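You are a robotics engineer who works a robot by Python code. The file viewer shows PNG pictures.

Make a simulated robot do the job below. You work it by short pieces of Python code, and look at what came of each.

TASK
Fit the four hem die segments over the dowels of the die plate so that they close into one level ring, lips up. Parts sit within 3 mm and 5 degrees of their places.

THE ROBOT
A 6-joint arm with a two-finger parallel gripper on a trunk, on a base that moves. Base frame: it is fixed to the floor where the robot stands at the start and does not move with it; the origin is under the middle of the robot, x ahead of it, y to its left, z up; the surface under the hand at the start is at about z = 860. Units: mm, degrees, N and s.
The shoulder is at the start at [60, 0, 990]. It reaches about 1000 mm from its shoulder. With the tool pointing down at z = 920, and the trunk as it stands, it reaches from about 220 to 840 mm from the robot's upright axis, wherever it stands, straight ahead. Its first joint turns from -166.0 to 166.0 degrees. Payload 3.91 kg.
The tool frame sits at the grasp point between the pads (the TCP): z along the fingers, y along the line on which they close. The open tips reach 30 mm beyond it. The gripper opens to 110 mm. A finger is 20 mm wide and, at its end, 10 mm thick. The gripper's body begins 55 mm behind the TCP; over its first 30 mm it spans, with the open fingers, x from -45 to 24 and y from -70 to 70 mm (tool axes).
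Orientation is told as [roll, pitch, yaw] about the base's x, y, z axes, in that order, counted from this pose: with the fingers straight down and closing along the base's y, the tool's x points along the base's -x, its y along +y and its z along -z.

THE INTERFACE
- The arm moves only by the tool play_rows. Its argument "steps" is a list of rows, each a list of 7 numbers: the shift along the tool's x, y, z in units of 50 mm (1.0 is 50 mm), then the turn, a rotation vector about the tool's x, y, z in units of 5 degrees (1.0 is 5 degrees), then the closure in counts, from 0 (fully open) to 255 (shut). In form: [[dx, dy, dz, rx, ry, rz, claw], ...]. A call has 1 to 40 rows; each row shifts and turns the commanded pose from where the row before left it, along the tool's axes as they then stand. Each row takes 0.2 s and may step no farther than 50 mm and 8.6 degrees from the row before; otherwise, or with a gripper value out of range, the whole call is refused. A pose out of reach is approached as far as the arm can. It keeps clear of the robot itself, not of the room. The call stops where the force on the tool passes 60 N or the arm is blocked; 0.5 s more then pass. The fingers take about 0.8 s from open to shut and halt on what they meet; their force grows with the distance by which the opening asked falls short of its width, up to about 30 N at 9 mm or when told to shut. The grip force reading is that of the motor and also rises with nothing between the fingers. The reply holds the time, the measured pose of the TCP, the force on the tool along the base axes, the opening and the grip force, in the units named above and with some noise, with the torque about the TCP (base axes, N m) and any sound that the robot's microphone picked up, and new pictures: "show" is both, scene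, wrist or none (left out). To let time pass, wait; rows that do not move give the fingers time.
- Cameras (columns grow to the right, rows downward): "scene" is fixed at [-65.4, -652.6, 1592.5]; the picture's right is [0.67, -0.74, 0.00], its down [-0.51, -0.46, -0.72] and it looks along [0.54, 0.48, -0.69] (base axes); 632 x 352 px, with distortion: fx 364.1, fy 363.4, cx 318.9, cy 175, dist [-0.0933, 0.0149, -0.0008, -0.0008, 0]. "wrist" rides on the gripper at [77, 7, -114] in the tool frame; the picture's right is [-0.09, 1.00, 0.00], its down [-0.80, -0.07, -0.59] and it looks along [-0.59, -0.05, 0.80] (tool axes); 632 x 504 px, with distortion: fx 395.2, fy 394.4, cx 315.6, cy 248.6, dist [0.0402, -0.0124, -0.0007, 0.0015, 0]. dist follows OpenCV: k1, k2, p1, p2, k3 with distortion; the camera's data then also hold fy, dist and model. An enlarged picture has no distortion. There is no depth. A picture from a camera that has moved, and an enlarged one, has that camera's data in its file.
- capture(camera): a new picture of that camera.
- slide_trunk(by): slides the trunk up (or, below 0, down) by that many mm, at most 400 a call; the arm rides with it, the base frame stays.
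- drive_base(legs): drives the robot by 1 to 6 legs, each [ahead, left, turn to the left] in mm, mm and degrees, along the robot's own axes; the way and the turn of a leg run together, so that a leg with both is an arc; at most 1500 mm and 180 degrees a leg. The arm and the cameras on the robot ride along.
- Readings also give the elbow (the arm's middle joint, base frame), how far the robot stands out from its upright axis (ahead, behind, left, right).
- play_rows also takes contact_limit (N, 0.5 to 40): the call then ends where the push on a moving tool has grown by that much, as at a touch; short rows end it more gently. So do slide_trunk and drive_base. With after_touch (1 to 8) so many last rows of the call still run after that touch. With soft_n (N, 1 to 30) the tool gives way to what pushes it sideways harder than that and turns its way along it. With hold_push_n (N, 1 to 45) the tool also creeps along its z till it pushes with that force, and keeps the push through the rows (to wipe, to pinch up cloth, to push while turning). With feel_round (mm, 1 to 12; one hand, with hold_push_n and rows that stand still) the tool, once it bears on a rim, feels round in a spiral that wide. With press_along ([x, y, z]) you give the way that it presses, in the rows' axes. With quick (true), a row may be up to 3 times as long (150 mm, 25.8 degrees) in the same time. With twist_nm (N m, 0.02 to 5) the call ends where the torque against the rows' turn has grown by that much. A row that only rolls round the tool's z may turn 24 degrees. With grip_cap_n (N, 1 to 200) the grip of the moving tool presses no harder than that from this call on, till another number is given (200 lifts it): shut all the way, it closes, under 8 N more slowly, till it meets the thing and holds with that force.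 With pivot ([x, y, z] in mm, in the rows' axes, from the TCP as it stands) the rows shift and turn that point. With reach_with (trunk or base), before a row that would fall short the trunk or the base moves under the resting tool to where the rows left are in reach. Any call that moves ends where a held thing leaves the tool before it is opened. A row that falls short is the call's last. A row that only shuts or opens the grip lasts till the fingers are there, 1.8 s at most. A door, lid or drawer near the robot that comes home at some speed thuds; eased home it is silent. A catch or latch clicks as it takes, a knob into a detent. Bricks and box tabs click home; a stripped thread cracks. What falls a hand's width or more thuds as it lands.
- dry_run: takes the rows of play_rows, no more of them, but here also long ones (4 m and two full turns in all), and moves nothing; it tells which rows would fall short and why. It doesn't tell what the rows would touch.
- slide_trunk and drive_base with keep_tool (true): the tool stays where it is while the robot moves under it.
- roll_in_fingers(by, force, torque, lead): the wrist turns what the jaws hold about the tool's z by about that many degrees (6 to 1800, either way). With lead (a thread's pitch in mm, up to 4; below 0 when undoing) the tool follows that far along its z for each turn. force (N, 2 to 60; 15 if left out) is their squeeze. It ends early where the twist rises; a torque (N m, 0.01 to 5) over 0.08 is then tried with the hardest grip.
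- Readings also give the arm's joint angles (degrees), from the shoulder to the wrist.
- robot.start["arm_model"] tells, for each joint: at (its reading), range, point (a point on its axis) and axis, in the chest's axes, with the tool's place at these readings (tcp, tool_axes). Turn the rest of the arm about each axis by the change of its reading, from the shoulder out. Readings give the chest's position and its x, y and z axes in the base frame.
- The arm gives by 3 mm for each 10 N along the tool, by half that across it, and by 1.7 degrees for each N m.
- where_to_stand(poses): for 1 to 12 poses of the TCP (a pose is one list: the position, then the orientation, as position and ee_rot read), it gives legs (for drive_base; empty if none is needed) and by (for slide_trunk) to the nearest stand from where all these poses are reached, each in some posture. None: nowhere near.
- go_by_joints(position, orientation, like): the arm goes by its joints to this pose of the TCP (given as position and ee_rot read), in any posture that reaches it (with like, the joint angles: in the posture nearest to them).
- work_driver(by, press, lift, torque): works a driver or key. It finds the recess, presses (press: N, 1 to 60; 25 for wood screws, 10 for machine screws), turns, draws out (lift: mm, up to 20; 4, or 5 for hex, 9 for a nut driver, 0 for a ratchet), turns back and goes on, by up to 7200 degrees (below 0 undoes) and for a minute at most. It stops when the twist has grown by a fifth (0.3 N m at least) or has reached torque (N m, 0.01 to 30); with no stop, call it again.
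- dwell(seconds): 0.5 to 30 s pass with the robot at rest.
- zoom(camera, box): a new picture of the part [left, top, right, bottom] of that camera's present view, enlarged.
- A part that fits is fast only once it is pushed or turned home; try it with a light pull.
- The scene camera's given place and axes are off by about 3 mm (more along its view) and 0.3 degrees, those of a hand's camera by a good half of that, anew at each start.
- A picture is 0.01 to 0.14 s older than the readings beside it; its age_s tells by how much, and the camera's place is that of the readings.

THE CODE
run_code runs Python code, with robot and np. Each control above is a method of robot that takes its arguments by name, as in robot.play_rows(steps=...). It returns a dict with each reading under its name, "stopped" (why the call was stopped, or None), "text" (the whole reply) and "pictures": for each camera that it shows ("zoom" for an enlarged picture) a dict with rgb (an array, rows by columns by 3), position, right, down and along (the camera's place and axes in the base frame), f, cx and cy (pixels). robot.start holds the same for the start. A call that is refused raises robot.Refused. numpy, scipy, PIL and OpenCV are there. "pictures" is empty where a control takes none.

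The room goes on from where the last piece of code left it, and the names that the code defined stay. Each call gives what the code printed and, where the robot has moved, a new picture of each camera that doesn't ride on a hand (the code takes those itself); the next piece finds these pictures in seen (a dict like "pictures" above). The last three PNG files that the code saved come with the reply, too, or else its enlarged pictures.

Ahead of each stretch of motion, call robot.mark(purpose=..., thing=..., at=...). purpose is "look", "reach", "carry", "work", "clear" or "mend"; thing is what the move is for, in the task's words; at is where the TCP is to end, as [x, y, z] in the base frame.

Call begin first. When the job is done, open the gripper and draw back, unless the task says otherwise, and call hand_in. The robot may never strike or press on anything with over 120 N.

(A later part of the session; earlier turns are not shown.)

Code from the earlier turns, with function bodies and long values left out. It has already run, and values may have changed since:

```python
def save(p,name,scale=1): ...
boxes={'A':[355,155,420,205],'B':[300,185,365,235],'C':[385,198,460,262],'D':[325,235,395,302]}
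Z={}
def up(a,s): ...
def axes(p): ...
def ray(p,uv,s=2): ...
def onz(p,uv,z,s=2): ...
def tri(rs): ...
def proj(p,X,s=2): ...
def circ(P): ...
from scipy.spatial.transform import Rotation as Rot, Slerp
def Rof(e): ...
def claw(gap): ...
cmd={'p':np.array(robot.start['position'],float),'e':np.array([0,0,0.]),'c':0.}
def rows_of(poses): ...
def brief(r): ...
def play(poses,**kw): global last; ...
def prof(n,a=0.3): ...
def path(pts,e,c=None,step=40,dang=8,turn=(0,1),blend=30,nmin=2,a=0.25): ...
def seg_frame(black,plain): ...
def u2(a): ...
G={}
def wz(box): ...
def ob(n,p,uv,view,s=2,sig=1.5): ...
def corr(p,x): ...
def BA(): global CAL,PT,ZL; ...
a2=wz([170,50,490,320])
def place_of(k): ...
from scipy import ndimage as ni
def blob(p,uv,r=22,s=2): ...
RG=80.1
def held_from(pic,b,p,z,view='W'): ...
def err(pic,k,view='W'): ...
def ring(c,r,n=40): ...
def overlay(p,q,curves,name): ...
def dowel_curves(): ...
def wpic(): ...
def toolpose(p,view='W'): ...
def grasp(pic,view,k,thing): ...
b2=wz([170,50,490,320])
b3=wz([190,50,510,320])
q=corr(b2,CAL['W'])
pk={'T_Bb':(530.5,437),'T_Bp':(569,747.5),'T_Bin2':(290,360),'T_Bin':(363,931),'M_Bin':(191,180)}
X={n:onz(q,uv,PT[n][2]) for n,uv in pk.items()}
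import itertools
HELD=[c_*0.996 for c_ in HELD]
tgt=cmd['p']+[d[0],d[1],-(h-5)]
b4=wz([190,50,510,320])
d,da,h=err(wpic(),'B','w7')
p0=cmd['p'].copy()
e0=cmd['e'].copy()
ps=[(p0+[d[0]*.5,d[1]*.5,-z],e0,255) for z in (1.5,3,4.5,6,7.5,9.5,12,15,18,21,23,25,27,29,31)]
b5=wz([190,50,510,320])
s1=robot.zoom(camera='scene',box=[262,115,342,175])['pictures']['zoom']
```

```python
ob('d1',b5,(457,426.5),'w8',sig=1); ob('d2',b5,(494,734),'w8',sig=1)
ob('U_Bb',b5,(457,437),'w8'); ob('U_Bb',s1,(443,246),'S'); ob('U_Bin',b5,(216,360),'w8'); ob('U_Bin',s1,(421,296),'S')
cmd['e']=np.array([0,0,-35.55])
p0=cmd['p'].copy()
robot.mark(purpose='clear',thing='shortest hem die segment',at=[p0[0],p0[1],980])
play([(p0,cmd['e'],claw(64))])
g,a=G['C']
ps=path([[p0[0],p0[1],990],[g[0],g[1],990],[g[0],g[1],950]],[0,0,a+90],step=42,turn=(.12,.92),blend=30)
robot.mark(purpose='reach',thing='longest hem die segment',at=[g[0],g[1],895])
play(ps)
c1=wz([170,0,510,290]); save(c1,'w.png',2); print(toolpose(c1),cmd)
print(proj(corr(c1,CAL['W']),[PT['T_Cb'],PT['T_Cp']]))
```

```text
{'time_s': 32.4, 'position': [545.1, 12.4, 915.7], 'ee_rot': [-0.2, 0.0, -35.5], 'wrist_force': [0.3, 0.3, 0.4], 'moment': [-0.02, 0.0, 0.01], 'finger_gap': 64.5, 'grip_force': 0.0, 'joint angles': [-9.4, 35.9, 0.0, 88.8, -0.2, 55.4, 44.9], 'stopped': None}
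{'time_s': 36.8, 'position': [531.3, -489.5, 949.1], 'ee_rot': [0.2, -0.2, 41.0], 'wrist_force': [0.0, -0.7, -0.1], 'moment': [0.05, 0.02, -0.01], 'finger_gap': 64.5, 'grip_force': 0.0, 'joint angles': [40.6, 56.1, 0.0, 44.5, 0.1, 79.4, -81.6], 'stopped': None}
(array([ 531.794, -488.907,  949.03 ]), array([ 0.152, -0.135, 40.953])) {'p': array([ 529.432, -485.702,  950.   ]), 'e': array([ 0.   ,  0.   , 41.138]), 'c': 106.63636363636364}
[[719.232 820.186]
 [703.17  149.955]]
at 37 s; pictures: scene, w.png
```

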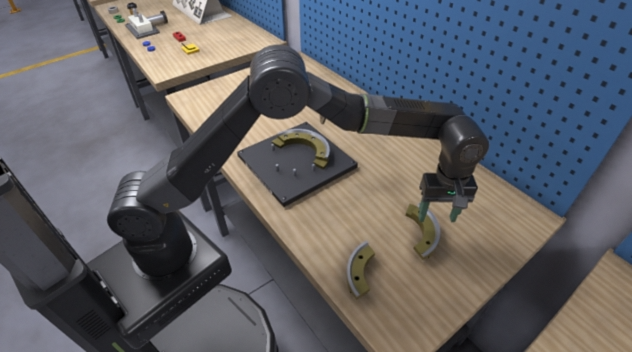

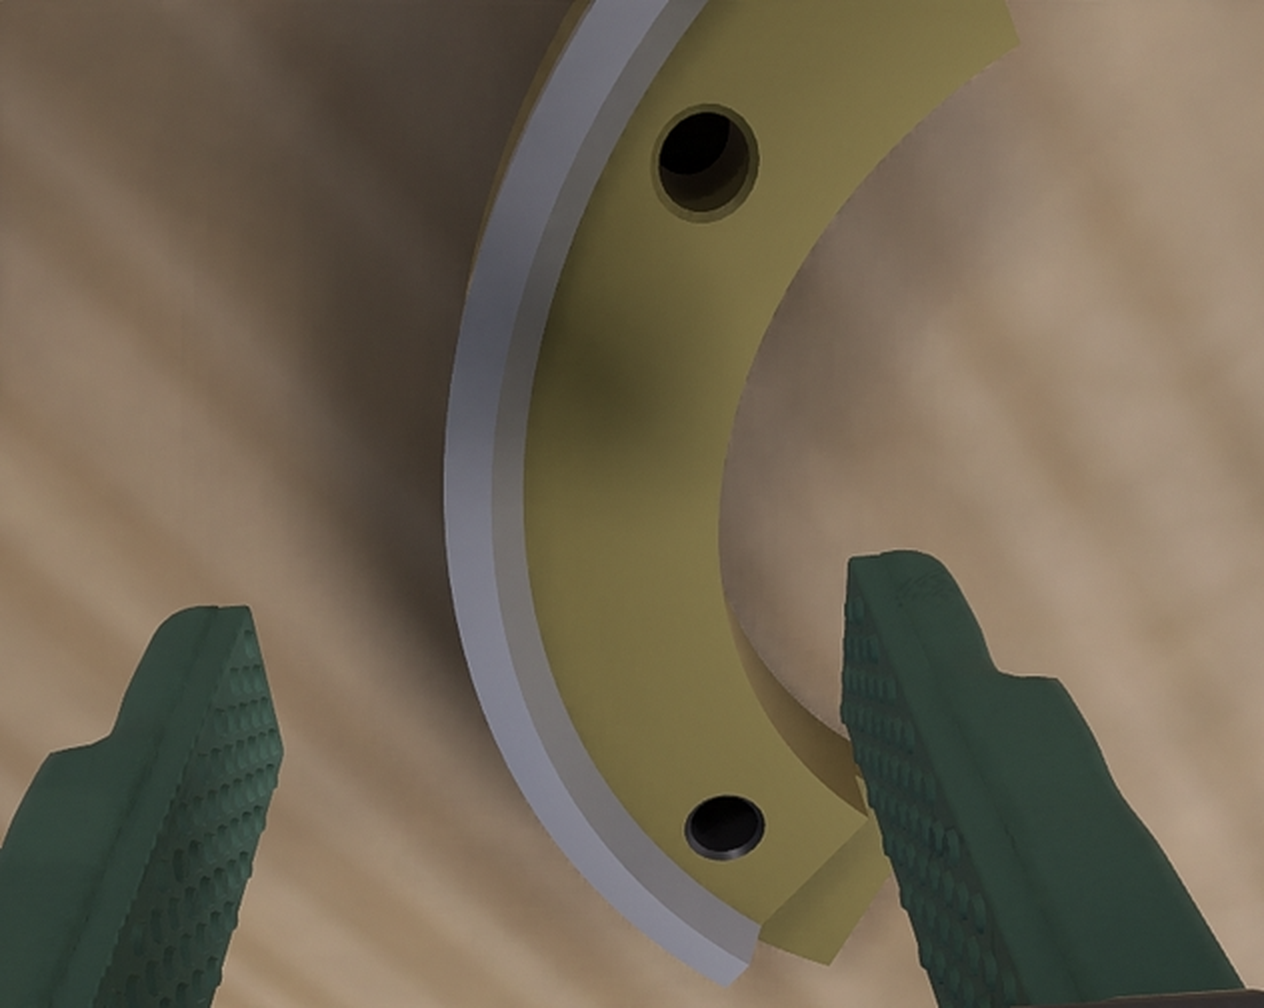

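```python
ob('T_Cb',c1,(724.5,827.5),'w9'); ob('T_Cp',c1,(705,163),'w9'); ob('T_Cin',c1,(866,818),'w9',sig=2.5); ob('M_Cout',c1,(830,965),'w9')
ob('T_Cin2',c1,(1020,44),'w9'); ob('T_Cin2',Z['C'],(538,517),'S')
BA()
ZG=toolpose(a2)[0][2]
grasp(c1,'w9','C','longest hem die segment')
c2=wz([210,30,570,310]); save(c2,'w.png',2); print(toolpose(c2))
print(proj(corr(c2,CAL['w9']),[PT['T_Cb'],PT['T_Cp'],PT['T_Cin2']]))
sc2=robot.zoom(camera='scene',box=boxes['C'])['pictures']['zoom']; save(sc2,'s.png',2)
```

```text
cost 29.50977716654918 248 max 2.2079178914582323
{'S': array([-1.578, -3.44 ,  6.069, -0.046, -0.03 ,  0.075]), 'W': array([ 0.192,  0.598,  1.946, -0.194, -0.168, -0.11 ]), 'w0': array([ 0.125,  0.638,  1.778, -0.225, -0.201, -0.125]), 'w1': array([ 0.854,  0.365,  2.114, -0.161, -0.066, -0.111]), 'w2': array([ 0.192,  0.598,  1.946, -0.194, -0.168, -0.11 ]), 'w3': array([-0.164,  0.44 ,  1.828, -0.183, -0.21 , -0.108]), 'w5': array([ 0.482,  0.996,  2.033, -0.234, -0.149, -0.094]), 'w6': array([-0.055,  0.816,  1.949, -0.223, -0.199, -0.122]), 'w7': array([ 0.173,  0.906,  1.993, -0.237, -0.176, -0.096]), 'w8': array([ 0.077,  0.374,  2.033, -0.166, -0.177, -0.116]), 'w9': array([ 0.048,  0.273,  1.867, -0.149, -0.19 , -0.122])}
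sd [1.485 1.76  1.549 0.083 0.08  0.06  0.358 1.079 1.455 0.081 0.074 0.067]
{'d': np.float64(903.69), 'T': np.float64(885.8), 'M': np.float64(873.59), 'B': np.float64(862.07), 'P': np.float64(881.45), 'U': np.float64(906.09)} [1.802 1.786 1.8   1.819 1.853 1.816]
[ 530.062 -484.271] -48.578208989887884 [ 531.657 -489.198  948.924] [ 0.152 -0.135 40.953] [-1.595  4.927] 0.4684249459467651
{'time_s': 39.2, 'position': [527.3, -483.8, 896.4], 'ee_rot': [0.3, -0.2, 41.2], 'wrist_force': [0.2, 1.5, -0.9], 'moment': [-0.12, -0.1, 0.0], 'finger_gap': 36.8, 'grip_force': 29.7, 'joint angles': [40.4, 58.3, 0.0, 49.2, 0.1, 72.8, -81.7], 'stopped': None}
(array([ 529.336, -483.109,  896.01 ]), array([ 0.35 , -0.119, 41.325]))
[[542.9   985.359]
 [520.46  178.141]
 [962.13   18.728]]
at 39 s; pictures: scene, w.png, s.png
```

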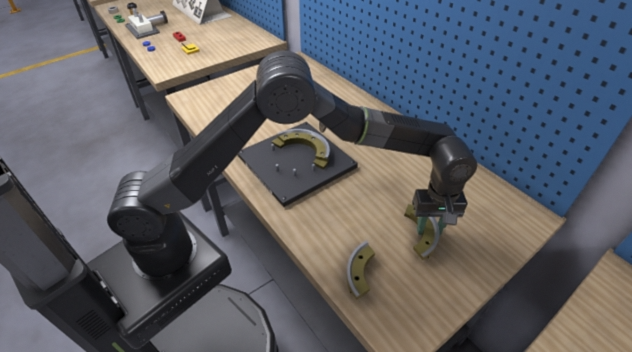

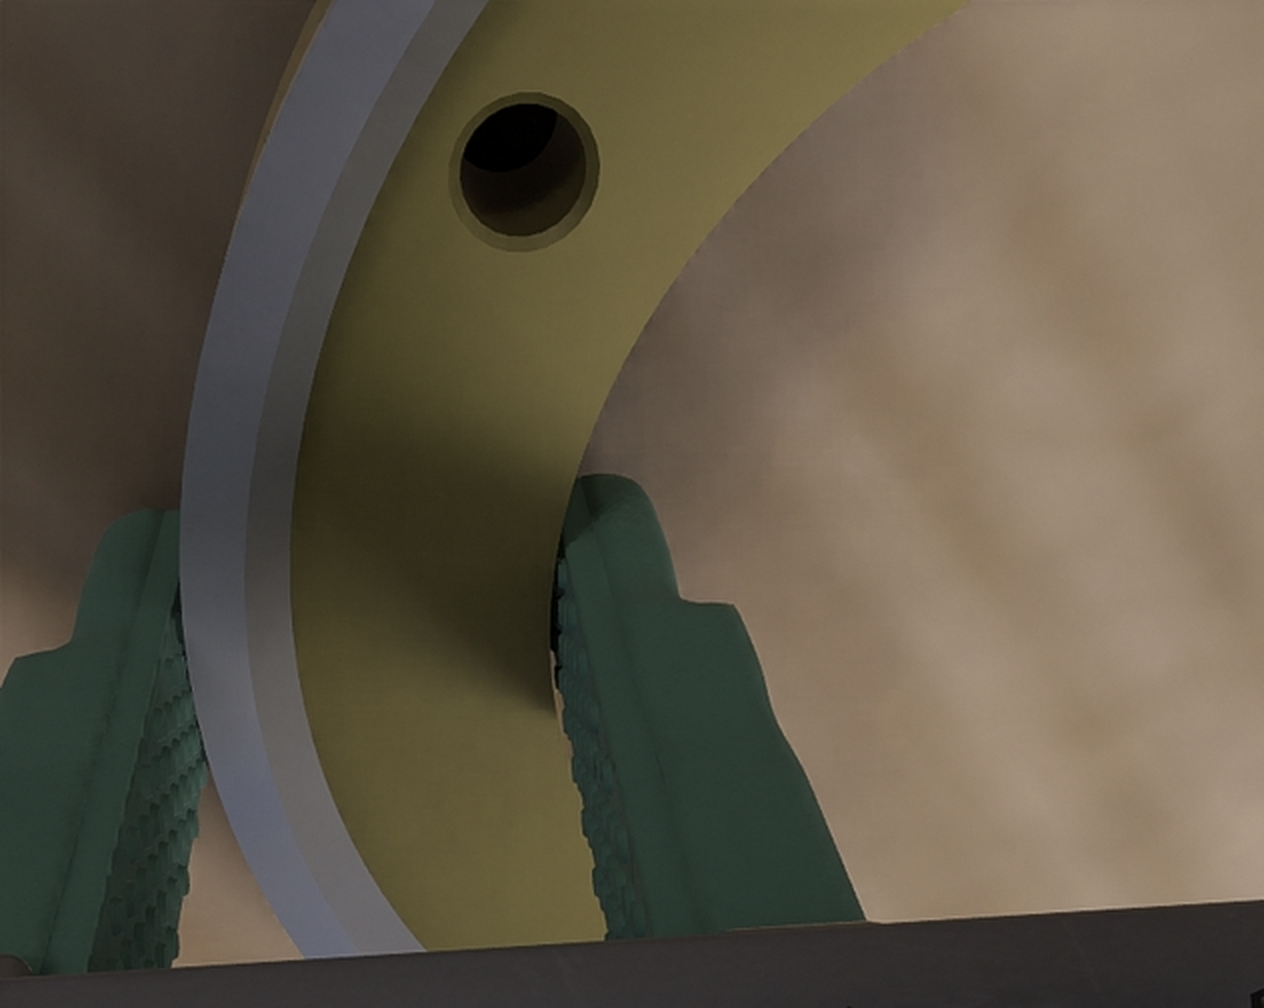

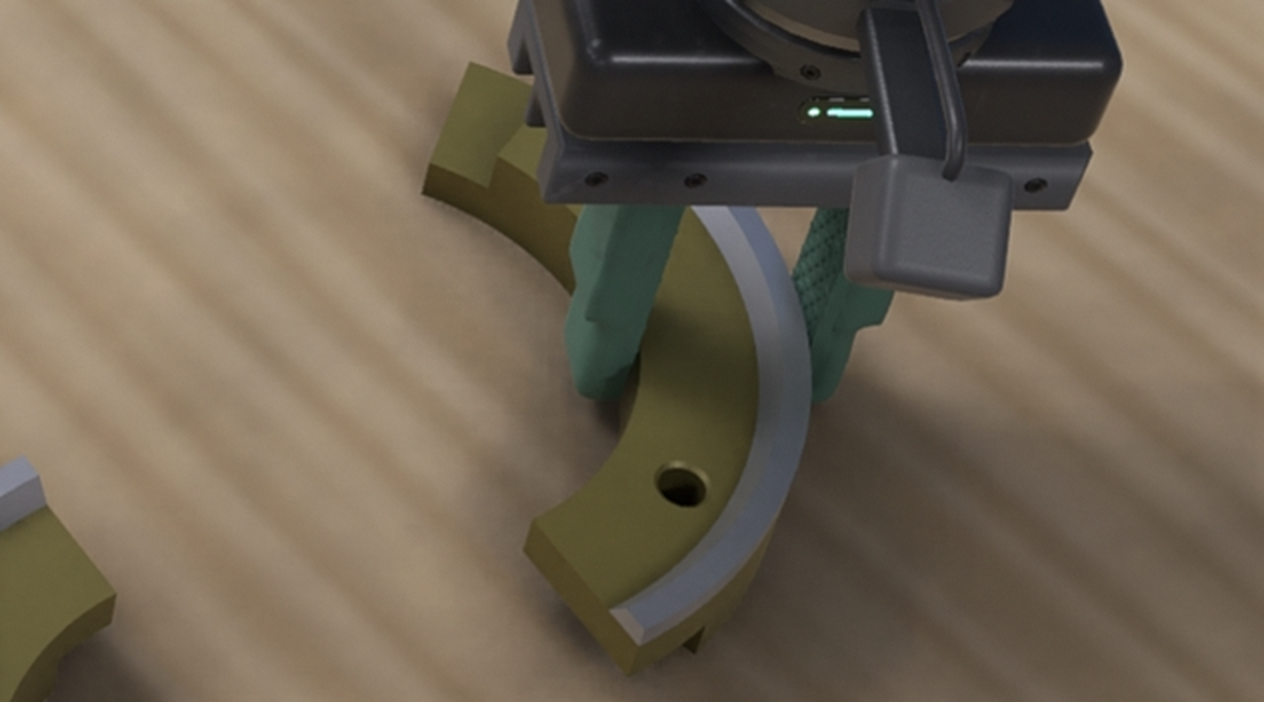

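```python
qs0=corr(Z['C'],CAL['S']); qs1=corr(sc2,CAL['S'])
prs=[((686,484),(681.5,484),'T'),((538,517),(533,519),'T'),((511,153),(498,155),'T'),((443,160),(430,164),'M'),((486,60),(471,62),'M'),((436,190),(423,193),'B')]
A0=np.array([onz(qs0,a,ZL[z])[:2] for a,b,z in prs]); A1=np.array([onz(qs1,b,ZL[z])[:2] for a,b,z in prs])
a0,a1_=A0-A0.mean(0),A1-A1.mean(0); th=np.arctan2((a0[:,0]*a1_[:,1]-a0[:,1]*a1_[:,0]).sum(),(a0*a1_).sum()); print('turn',np.degrees(th),A1-A0)
q=corr(c2,CAL['w9']); hp=onz(q,(524,171.5),ZL['T']); Rz=Rot.from_euler('z',th).as_matrix(); hb=hp+Rz@(PT['T_Cb']-PT['T_Cp']); print(hp-PT['T_Cp'],hb,np.linalg.norm(hb-hp))
def arc_r(p,q,cc,z,r0,angs,w=1.5):
    g=np.asarray(p['rgb']).astype(float); out=[]
    for a in angs:
        rs=np.arange(r0-w,r0+w,.03); uv=proj(q,np.c_[cc+rs[:,None]*u2(a),np.full(len(rs),z)],1)
        v=np.array([ni.map_coordinates(g[...,k],[uv[:,1],uv[:,0]],order=1) for k in range(3)])
        gr=np.linalg.norm(ni.gaussian_filter1d(v,5,axis=1,order=1),axis=0); out.append(rs[gr.argmax()])
    return np.array(out)
cc,a=seg_frame(PT['T_Cb'],PT['T_Cp']); an=np.array([-45,-35,-25,-15,15,20,25])
print('before',arc_r(c1,corr(c1,CAL['w9']),cc,ZL['T'],62,a+an),arc_r(c1,corr(c1,CAL['w9']),cc,ZL['T'],87.5,a+an,2))
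cc,a=seg_frame(hb,hp)
print('held',arc_r(c2,q,cc,ZL['T'],62,a+an),arc_r(c2,q,cc,ZL['T'],87.5,a+an,2))
```

```text
turn 1.1751513230097321 [[-0.659  0.733]
 [-1.18   0.534]
 [-2.59   1.96 ]
 [-3.159  1.646]
 [-3.035  2.396]
 [-2.911  1.834]]
[-0.572 -0.096  0.002] [ 551.688 -438.705  885.8  ] 93.74997745878477
before [62.15 62.15 62.15 62.09 62.15 62.21 62.15] [88.95 88.11 88.17 88.2  88.23 88.23 88.14]
held [62.   62.   62.06 62.06 62.42 63.23 63.17] [85.5  87.93 87.99 87.99 88.02 88.02 87.93]
at 39 s; pictures: none, as the robot has not moved
```

```python
HELD=[axes(q).T@(X_-q['position']) for X_ in (hb,hp)]
d,da,h=err(c2,'C'); t,a=place_of('C'); assert da<0
v=cmd['p'][:2]+d-38*u2(a)
ps=path([[cmd['p'][0],cmd['p'][1],978],[v[0],v[1],972]],cmd['e']+[0,0,da],step=36,dang=8.3,turn=(.08,1),blend=30,a=.18)
print(len(ps),robot.dry_run(steps=rows_of(ps))['text'][:300])
robot.mark(purpose='carry',thing='longest hem die segment',at=[t[0],t[1],915])
play(ps)
c3=wz([210,30,570,310]); save(c3,'w.png',2); err(c3,'C')
print([(i,proj(corr(c3,CAL['W']),PT[f'd{i}'])) for i in range(8)])
```

```text
tool [ 529.336 -483.109  896.01 ] [ 0.35  -0.119 41.325] hole err [-131.581  385.143] [ -8.404 525.17 ] shift [-96.365 478.51 ] turn -167.88 bottom over tips -41.6
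27 every row is in reach
{'time_s': 45.7, 'position': [464.0, -26.5, 970.7], 'ee_rot': [-0.3, -0.2, -126.0], 'wrist_force': [-0.6, 0.8, -10.4], 'moment': [0.09, 0.07, 0.0], 'finger_gap': 36.9, 'grip_force': 29.7, 'joint angles': [-5.4, 22.3, 0.0, 98.9, 0.0, 59.0, 131.5], 'stopped': None}
tool [462.137 -28.23  971.564] [  -0.233   -0.25  -126.113] hole err [-29.454  23.666] [-28.842  23.289] shift [-29.07   23.588] turn -0.44 bottom over tips 33.8
[(0, array([[165.383,  58.648]])), (1, array([[ 542.302, -303.151]])), (2, array([[ 893.785, -350.137]])), (3, array([[1278.534,  -68.973]])), (4, array([[1209.827,  533.578]])), (5, array([[920.988, 780.696]])), (6, array([[575.206, 844.288]])), (7, array([[281.273, 722.101]]))]
at 46 s; pictures: scene, w.png
```

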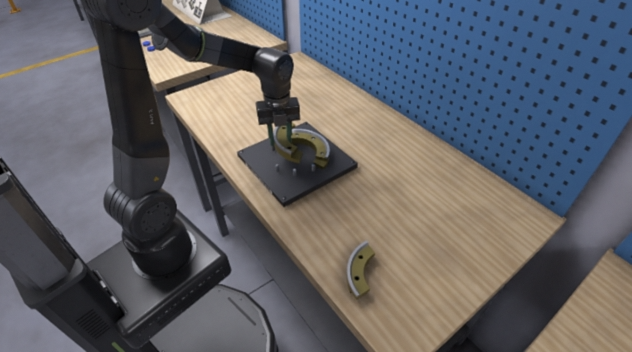

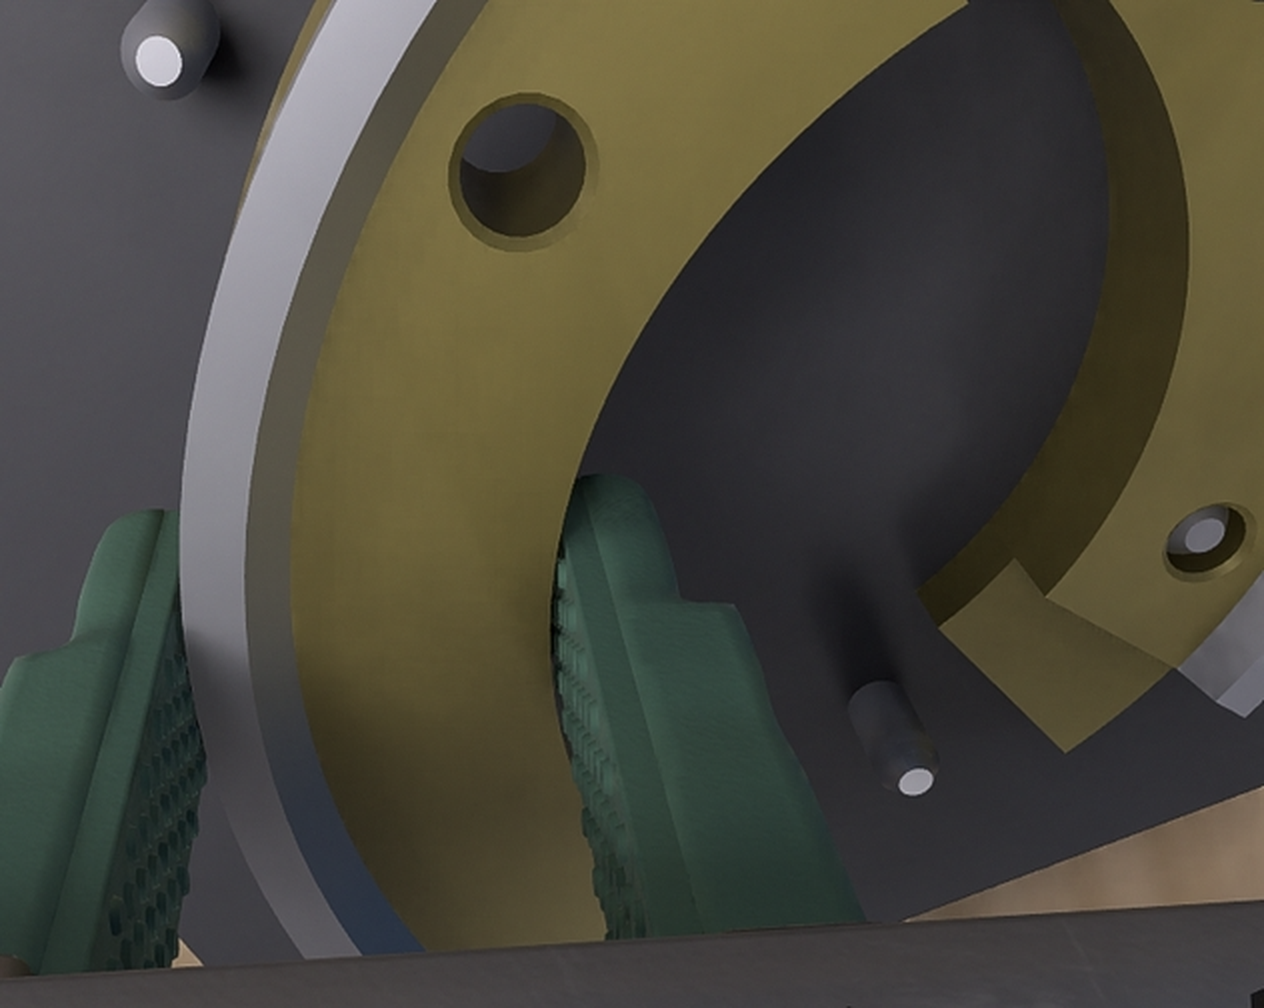

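```python
for n,uv in [('d0',(159,60)),('d4',(1204,535)),('d5',(916,781))]:
    b=blob(c3,uv,r=16); print(b); ob(n,c3,b if np.linalg.norm(b-uv)<3 else uv,'wa',sig=1)
ob('U_Ain',c3,(1046,596),'wa')
BA()
d,da,h=err(c3,'C','wa')
tgt=cmd['p']+[d[0],d[1],-(h-3)]
play(path([tgt+[0,0,15],tgt],cmd['e']+[0.4,0.1,da],step=16,blend=10))
c4=wz([210,30,570,310]); save(c4,'w.png',2); d,da,h=err(c4,'C','wa')
print([(i,proj(corr(c4,CAL['wa']),PT[f'd{i}'])) for i in range(8)])
```

```text
[158.345  60.568]
[1204.324  534.937]
[915.554 781.674]
cost 31.25408443346569 262 max 2.1067979391699905
{'S': array([-1.935, -3.411,  5.977, -0.045, -0.024,  0.081]), 'W': array([ 0.368,  0.543,  1.798, -0.188, -0.165, -0.091]), 'w0': array([ 0.268,  0.592,  1.58 , -0.218, -0.201, -0.115]), 'w1': array([ 1.   ,  0.274,  1.961, -0.15 , -0.067, -0.096]), 'w2': array([ 0.368,  0.543,  1.798, -0.188, -0.165, -0.091]), 'w3': array([ 0.005,  0.485,  1.704, -0.191, -0.21 , -0.083]), 'w5': array([ 0.674,  1.066,  1.95 , -0.239, -0.144, -0.073]), 'w6': array([ 0.103,  0.717,  1.791, -0.211, -0.198, -0.103]), 'w7': array([ 0.28 ,  0.788,  1.84 , -0.222, -0.182, -0.081]), 'w8': array([ 0.176,  0.254,  1.863, -0.154, -0.183, -0.096]), 'w9': array([ 0.25 ,  0.222,  1.726, -0.143, -0.183, -0.103]), 'wa': array([ 0.572,  0.51 ,  1.792, -0.185, -0.141, -0.081])}
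sd [1.453 1.755 1.499 0.083 0.079 0.058 0.306 1.068 1.44  0.078 0.073 0.063]
{'d': np.float64(903.77), 'T': np.float64(885.82), 'M': np.float64(873.61), 'B': np.float64(862.09), 'P': np.float64(881.47), 'U': np.float64(905.94)} [1.797 1.786 1.799 1.818 1.852 1.801]
tool [462.358 -28.247 971.649] [  -0.233   -0.25  -126.113] hole err [-30.129  23.963] [-29.531  23.664] shift [-29.757  23.916] turn -0.4 bottom over tips 33.8
{'time_s': 47.2, 'position': [431.4, -3.1, 940.9], 'ee_rot': [0.1, 0.2, -126.6], 'wrist_force': [0.6, 0.1, -10.3], 'moment': [0.05, 0.06, 0.05], 'finger_gap': 36.9, 'grip_force': 29.8, 'joint angles': [-9.7, 21.7, 0.0, 106.5, 0.0, 51.6, 136.2], 'stopped': None}
tool [431.981  -3.912 939.331] [   0.126    0.094 -126.556] hole err [ 0.536 -0.479] [ 0.542 -0.361] shift [ 0.532 -0.43 ] turn 0.04 bottom over tips 1.6
[(0, array([[508.517, 105.467]])), (1, array([[1028.025, -336.947]])), (2, array([[1470.683, -399.533]])), (3, array([[1874.177,  -59.312]])), (4, array([[1650.556,  634.453]])), (5, array([[1266.62 ,  905.238]])), (6, array([[862.448, 976.452]])), (7, array([[546.847, 849.567]]))]
at 47 s; pictures: scene, w.png
```

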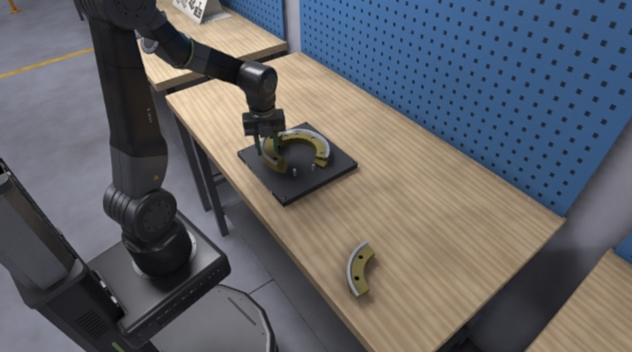

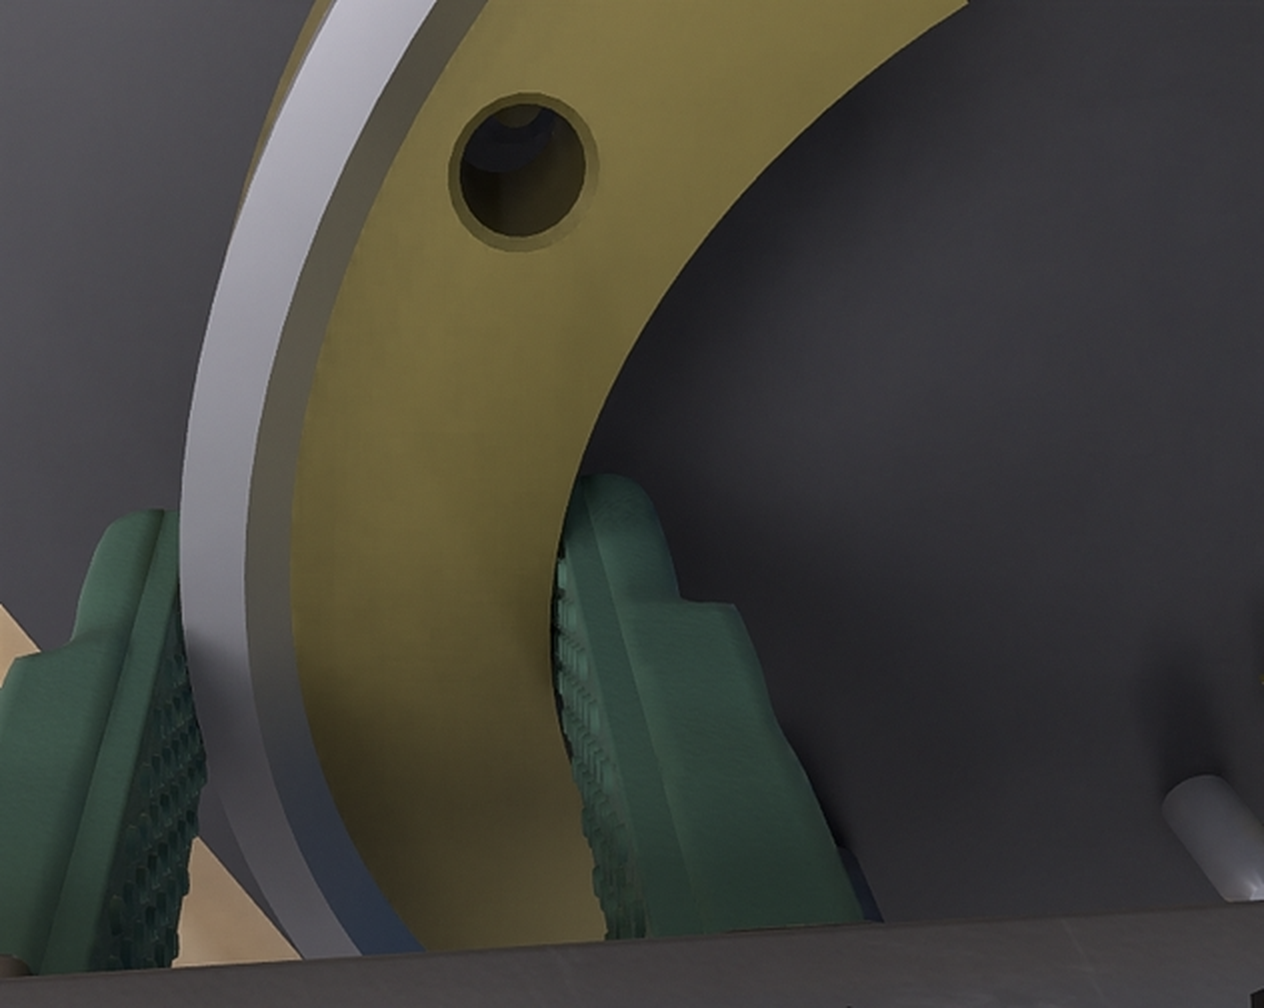

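```python
p0=cmd['p'].copy(); e0=cmd['e'].copy()
ps=[(p0+[0.6,-0.5,-z],e0,255) for z in (2,4,5.5,7,8.5,10.5,13,16,19,22,24,26,28,30,32,34)]
r=play(ps,contact_limit=18)
err(wpic(),'C','wa')
c5=wz([210,30,570,310]); save(c5,'w.png',2)
s1=robot.zoom(camera='scene',box=[255,120,340,185])['pictures']['zoom']; save(s1,'s.png',2)
```

```text
{'time_s': 50.9, 'position': [435.4, -2.4, 917.0], 'ee_rot': [0.4, 0.0, -126.6], 'wrist_force': [-0.5, -0.9, -9.8], 'moment': [0.11, 0.02, -0.08], 'finger_gap': 36.9, 'grip_force': 29.5, 'joint angles': [-9.7, 24.7, 0.0, 107.7, -0.4, 47.3, 136.6], 'stopped': "stopped in row 16: the force on the tool changed by as much as was asked; the commanded pose now lies on the row's line, as far along as the tool got"}
tool [432.447  -4.981 916.042] [   0.323   -0.149 -126.616] hole err [0.119 0.633] [0.045 0.806] shift [0.064 0.694] turn 0.1 bottom over tips -21.7
at 51 s; pictures: scene, w.png, s.png
```

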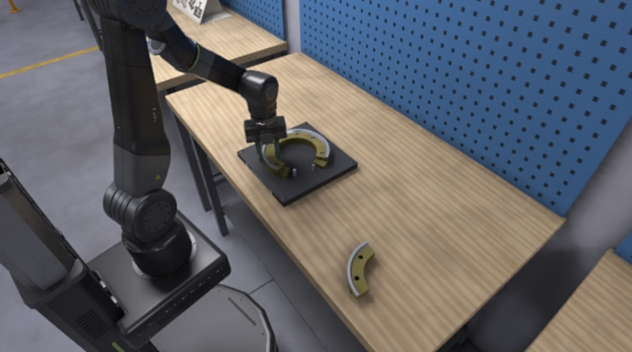

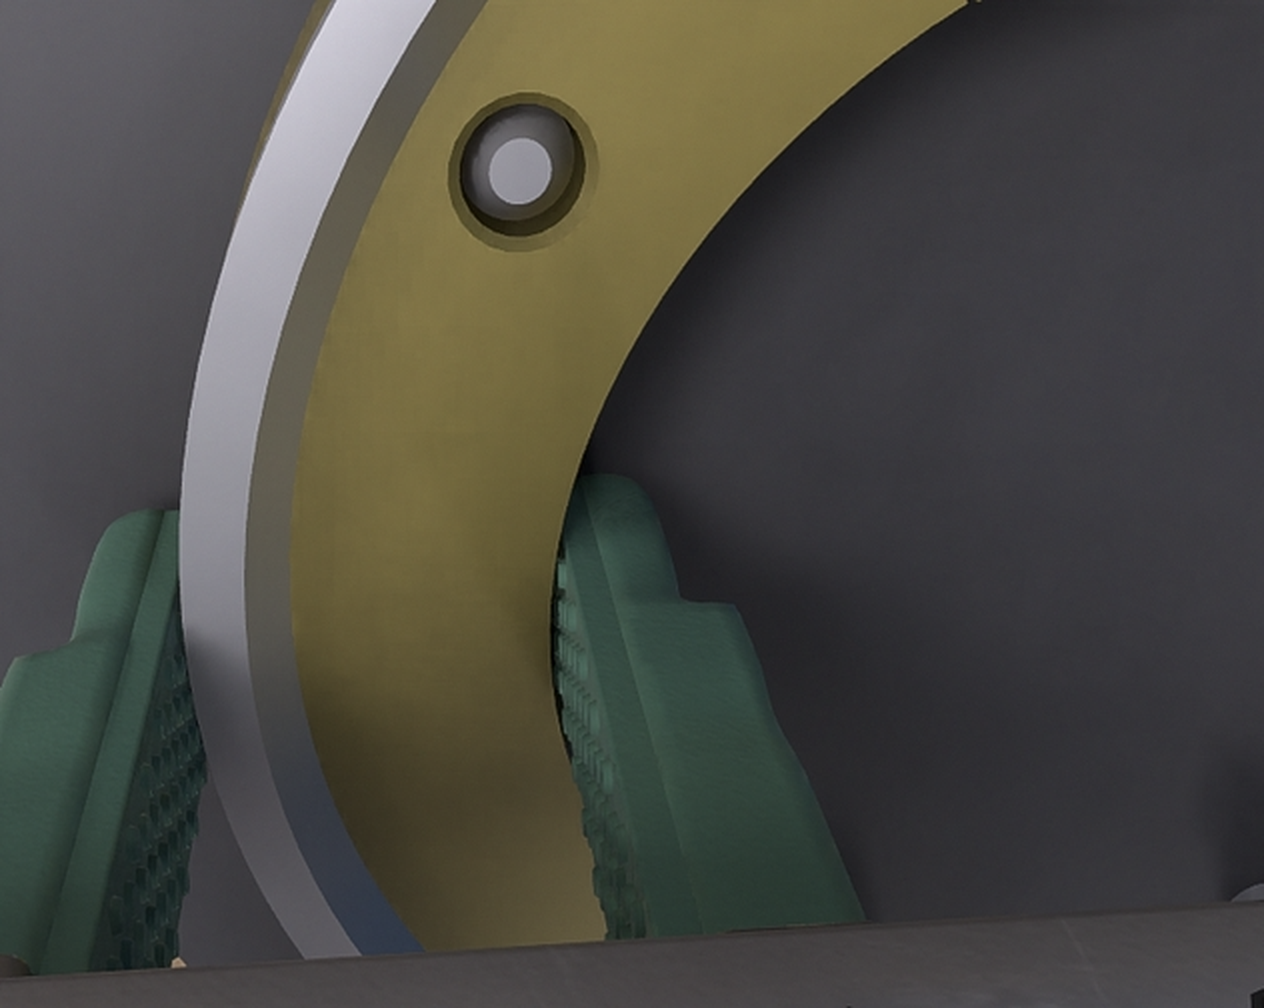

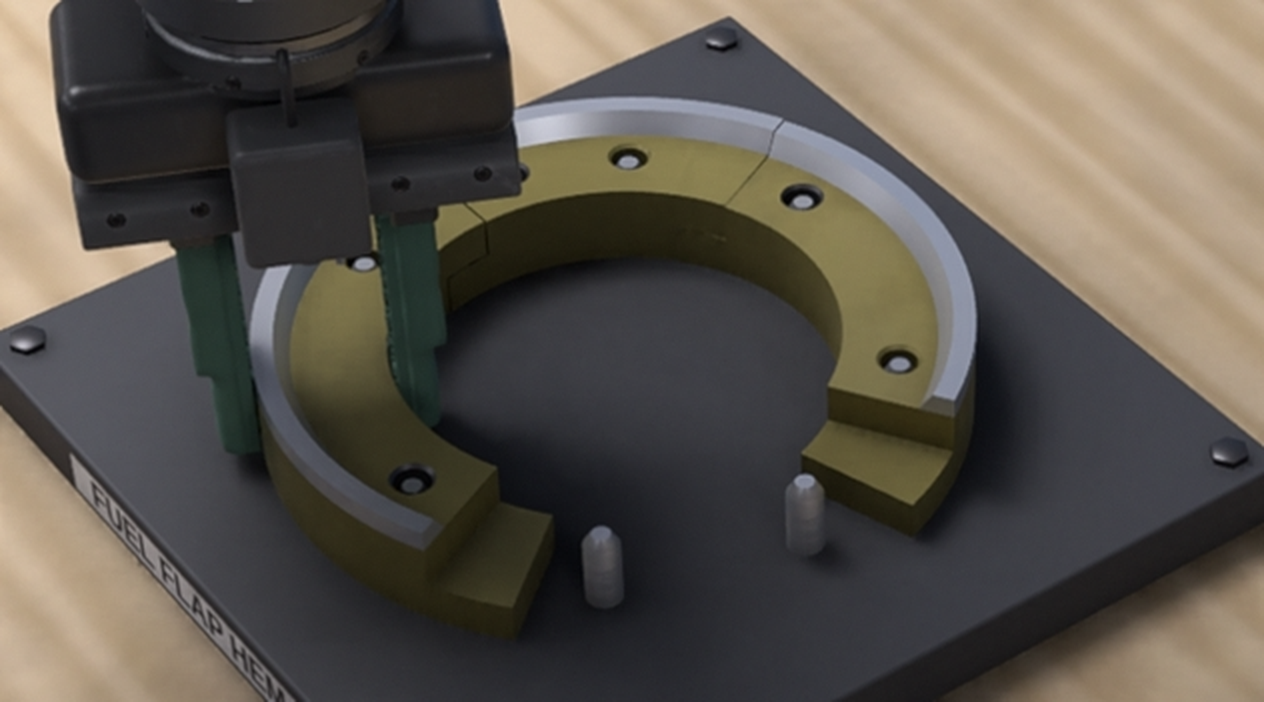

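```python
ob('d0',c5,(520.5,171),'wb',sig=1)
cmd['e']=e0.copy(); cmd['p'][:2]=toolpose(c5)[0][:2]
p0=cmd['p'].copy()
robot.mark(purpose='clear',thing='longest hem die segment',at=[p0[0],p0[1],980])
play([(p0,cmd['e'],claw(64))])
cc,a=seg_frame(PT['T_Db'],PT['T_Dp']); g=cc+RG*u2(a)
ps=path([[p0[0],p0[1],990],[g[0],g[1],990],[g[0],g[1],948]],[0,0,a+90-360],step=42,turn=(.14,.92),blend=30)
print(robot.dry_run(steps=rows_of(ps))['text'][:200])
robot.mark(purpose='reach',thing='hem die segment with two overhangs',at=[g[0],g[1],895])
play(ps)
d1=wz([170,0,510,290]); save(d1,'w.png',2); print(toolpose(d1),cmd)
print(proj(corr(d1,CAL['W']),[PT['T_Db'],PT['T_Dp']]))
```

```text
{'time_s': 51.6, 'position': [433.7, -2.3, 915.8], 'ee_rot': [0.4, 0.0, -126.6], 'wrist_force': [0.0, -0.7, -0.6], 'moment': [-0.01, 0.03, 0.0], 'finger_gap': 64.0, 'grip_force': 0.0, 'joint angles': [-9.8, 24.7, 0.0, 107.9, -0.5, 47.0, 136.7], 'stopped': None}
every row is in reach
{'time_s': 55.5, 'position': [316.1, -410.4, 948.7], 'ee_rot': [-0.2, 0.1, -151.0], 'wrist_force': [0.4, 0.2, -0.2], 'moment': [0.0, -0.01, 0.04], 'finger_gap': 64.0, 'grip_force': 0.1, 'joint angles': [50.3, 32.9, 0.0, 87.1, 0.1, 60.2, 100.7], 'stopped': None}
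(array([ 315.257, -411.706,  949.281]), array([  -0.242,    0.019, -150.967])) {'p': array([ 317.778, -413.804,  948.   ]), 'e': array([   0.   ,    0.   , -151.024]), 'c': 106.63636363636364}
[[637.681 709.817]
 [614.642 315.069]]
at 55 s; pictures: scene, w.png
```

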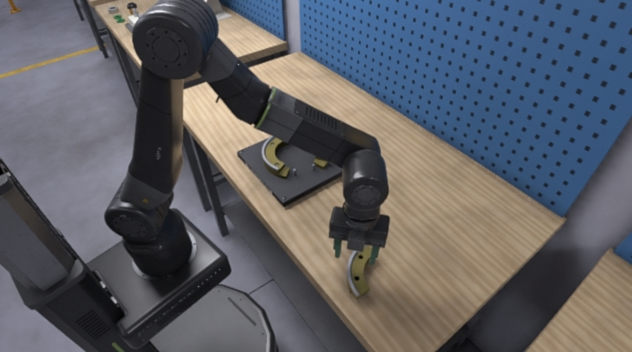

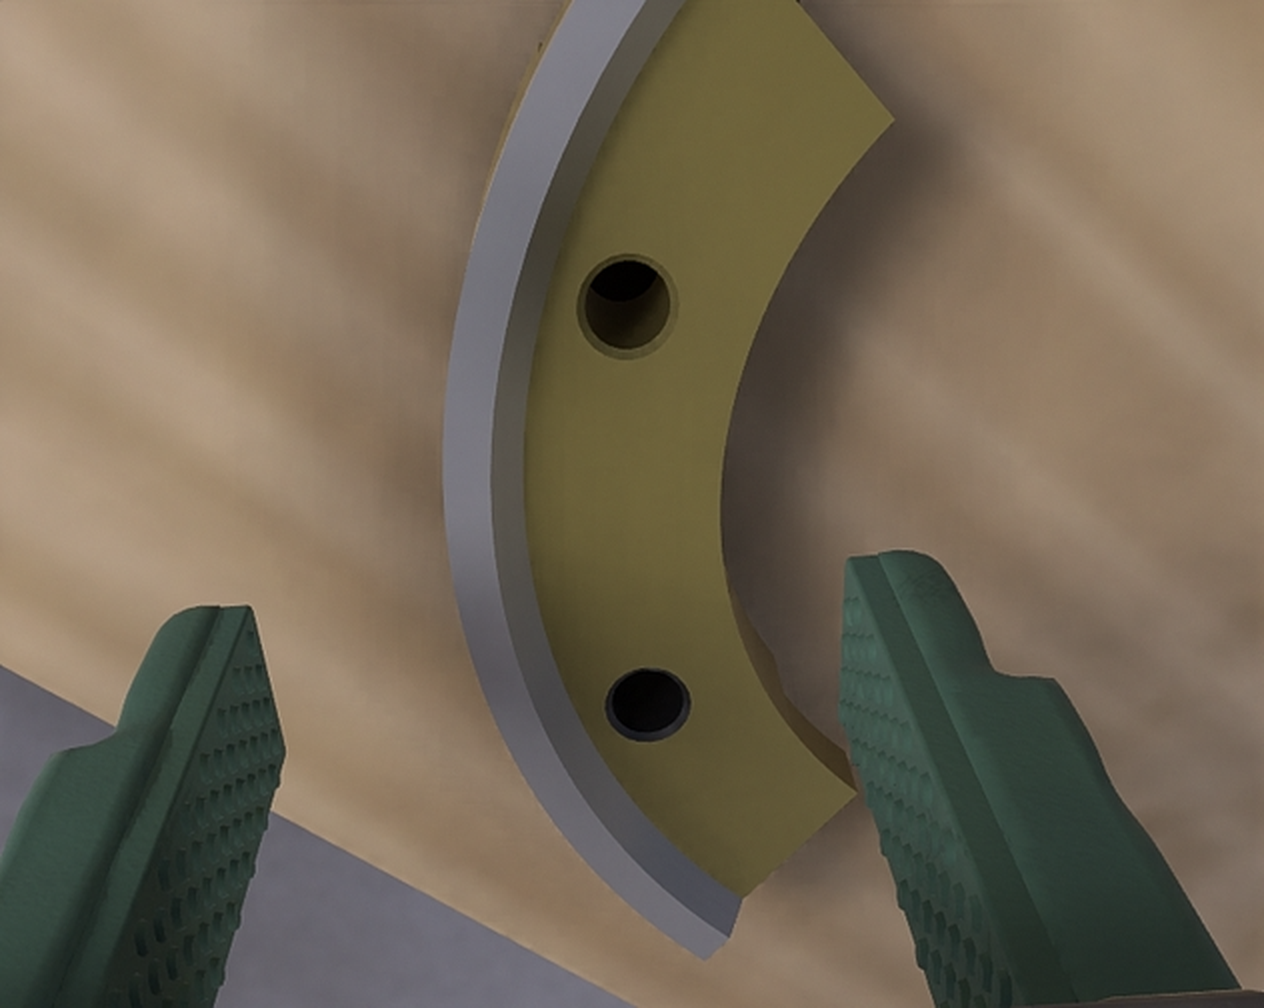

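```python
ob('T_Db',d1,(648,705),'wc'); ob('T_Dp',d1,(627.5,306.5),'wc')
ob('T_Din',d1,(895,120),'wc'); ob('T_Din',Z['D'],(785,890-702),'S'); ob('T_Din2',d1,(857,794),'wc'); ob('T_Din2',Z['D'],(732,1258-702),'S')
BA()
ZG=toolpose(a2)[0][2]
grasp(d1,'wc','D','hem die segment with two overhangs')
d2=wz([210,30,570,310]); save(d2,'w.png',2); print(toolpose(d2))
print(proj(corr(d2,CAL['wc']),[PT['T_Db'],PT['T_Dp'],PT['T_Din']]))
```

```text
cost 38.38151551117147 288 max 2.3636866950537936
{'S': array([ 0.037, -3.338,  5.987, -0.045, -0.12 ,  0.025]), 'W': array([ 0.059,  0.475,  1.848, -0.227, -0.119, -0.171]), 'w0': array([-0.059,  0.462,  1.584, -0.229, -0.151, -0.191]), 'w1': array([ 0.768,  0.317,  2.085, -0.203, -0.012, -0.171]), 'w2': array([ 0.059,  0.475,  1.848, -0.227, -0.119, -0.171]), 'w3': array([-0.165,  0.345,  1.69 , -0.218, -0.144, -0.161]), 'w5': array([ 0.505,  0.886,  1.935, -0.267, -0.084, -0.152]), 'w6': array([-0.316,  0.753,  1.884, -0.262, -0.165, -0.188]), 'w7': array([-0.052,  0.709,  1.893, -0.26 , -0.139, -0.162]), 'w8': array([-0.198,  0.151,  1.902, -0.19 , -0.143, -0.177]), 'w9': array([-0.226,  0.271,  1.858, -0.2  , -0.161, -0.185]), 'wa': array([ 0.447,  0.624,  1.945, -0.249, -0.062, -0.171]), 'wb': array([ 0.167, -0.009,  1.63 , -0.179, -0.108, -0.172]), 'wc': array([-0.22 ,  0.734,  1.954, -0.265, -0.156, -0.176])}
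sd [1.256 1.725 1.44  0.082 0.071 0.054 0.266 1.061 1.433 0.076 0.069 0.058]
{'d': np.float64(903.83), 'T': np.float64(885.8), 'M': np.float64(873.62), 'B': np.float64(862.09), 'P': np.float64(881.47), 'U': np.float64(905.97)} [1.788 1.782 1.795 1.814 1.847 1.793]
[ 318.455 -414.397] 118.98505962187211 [ 314.794 -411.268  949.271] [  -0.242    0.019 -150.967] [ 3.661 -3.129] -0.04817075269505722
{'time_s': 58.2, 'position': [320.4, -416.2, 893.7], 'ee_rot': [-0.2, 0.1, -151.0], 'wrist_force': [-1.9, -1.1, 0.0], 'moment': [0.14, 0.04, 0.04], 'finger_gap': 36.7, 'grip_force': 30.3, 'joint angles': [50.3, 38.5, 0.0, 88.7, 0.2, 52.9, 100.6], 'stopped': None}
(array([ 318.579, -416.331,  893.854]), array([  -0.193,    0.048, -150.919]))
[[445.679 875.965]
 [410.347 400.955]
 [780.625 159.677]]
at 58 s; pictures: scene, w.png
```

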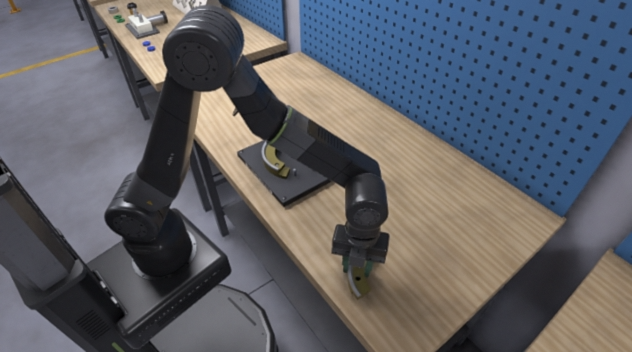

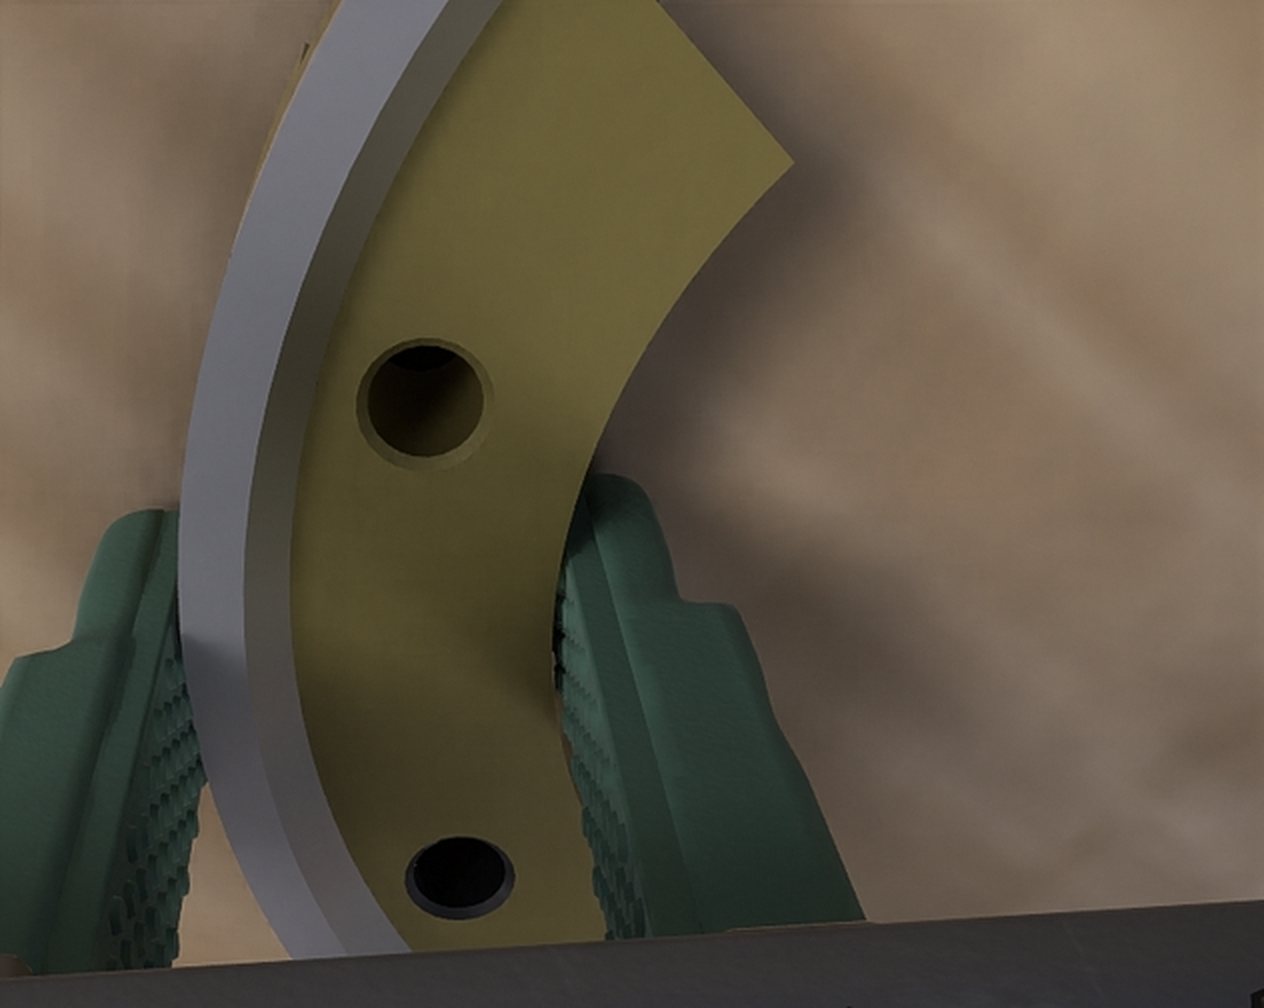

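```python
HELD=held_from(d2,(460,878),(425.5,404.5),ZL['T'],'wc'); print(np.linalg.norm(HELD[0]-HELD[1]),np.linalg.norm(PT['d5']-PT['d6']),np.linalg.norm(PT['T_Db']-PT['T_Dp']))
d,da,h=err(d2,'D'); t,a=place_of('D'); assert da>0
v=cmd['p'][:2]+d+48*u2(a)
ps=path([[cmd['p'][0],cmd['p'][1],970],[v[0],v[1],968]],cmd['e']+[0,0,da],step=34,dang=8.3,turn=(.1,1),blend=30,a=.2)
print(len(ps),robot.dry_run(steps=rows_of(ps))['text'][:300])
robot.mark(purpose='carry',thing='hem die segment with two overhangs',at=[t[0],t[1],914])
play(ps)
d3=wz([210,30,570,310]); save(d3,'w.png',2); err(d3,'D')
print([(i,proj(corr(d3,CAL['W']),PT[f'd{i}'])) for i in range(8)])
```

```text
55.95851419372194 55.72557262902732 55.969121163812936
tool [ 318.579 -416.331  893.854] [  -0.193    0.048 -150.919] hole err [191.284 307.427] [ 92.857 305.426] shift [143.511 293.579] turn 123.64 bottom over tips -42.0
21 every row is in reach
{'time_s': 62.7, 'position': [444.1, -164.5, 968.8], 'ee_rot': [0.2, 0.0, -27.5], 'wrist_force': [0.1, -0.6, -7.7], 'moment': [-0.01, 0.01, 0.0], 'finger_gap': 36.7, 'grip_force': 30.1, 'joint angles': [14.3, 23.9, 0.0, 97.1, 0.2, 58.9, 13.1], 'stopped': None}
tool [ 445.19  -167.232  969.16 ] [  0.155  -0.063 -27.398] hole err [16.773 44.556] [16.926 44.343] shift [16.864 44.444] turn 0.12 bottom over tips 33.3
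[(0, array([[2111.128, -272.47 ]])), (1, array([[2051.918,  202.685]])), (2, array([[1856.584,  472.379]])), (3, array([[1477.618,  734.639]])), (4, array([[978.667, 771.756]])), (5, array([[772.146, 562.104]])), (6, array([[807.392, 141.995]])), (7, array([[1202.308, -327.548]]))]
at 63 s; pictures: scene, w.png
```

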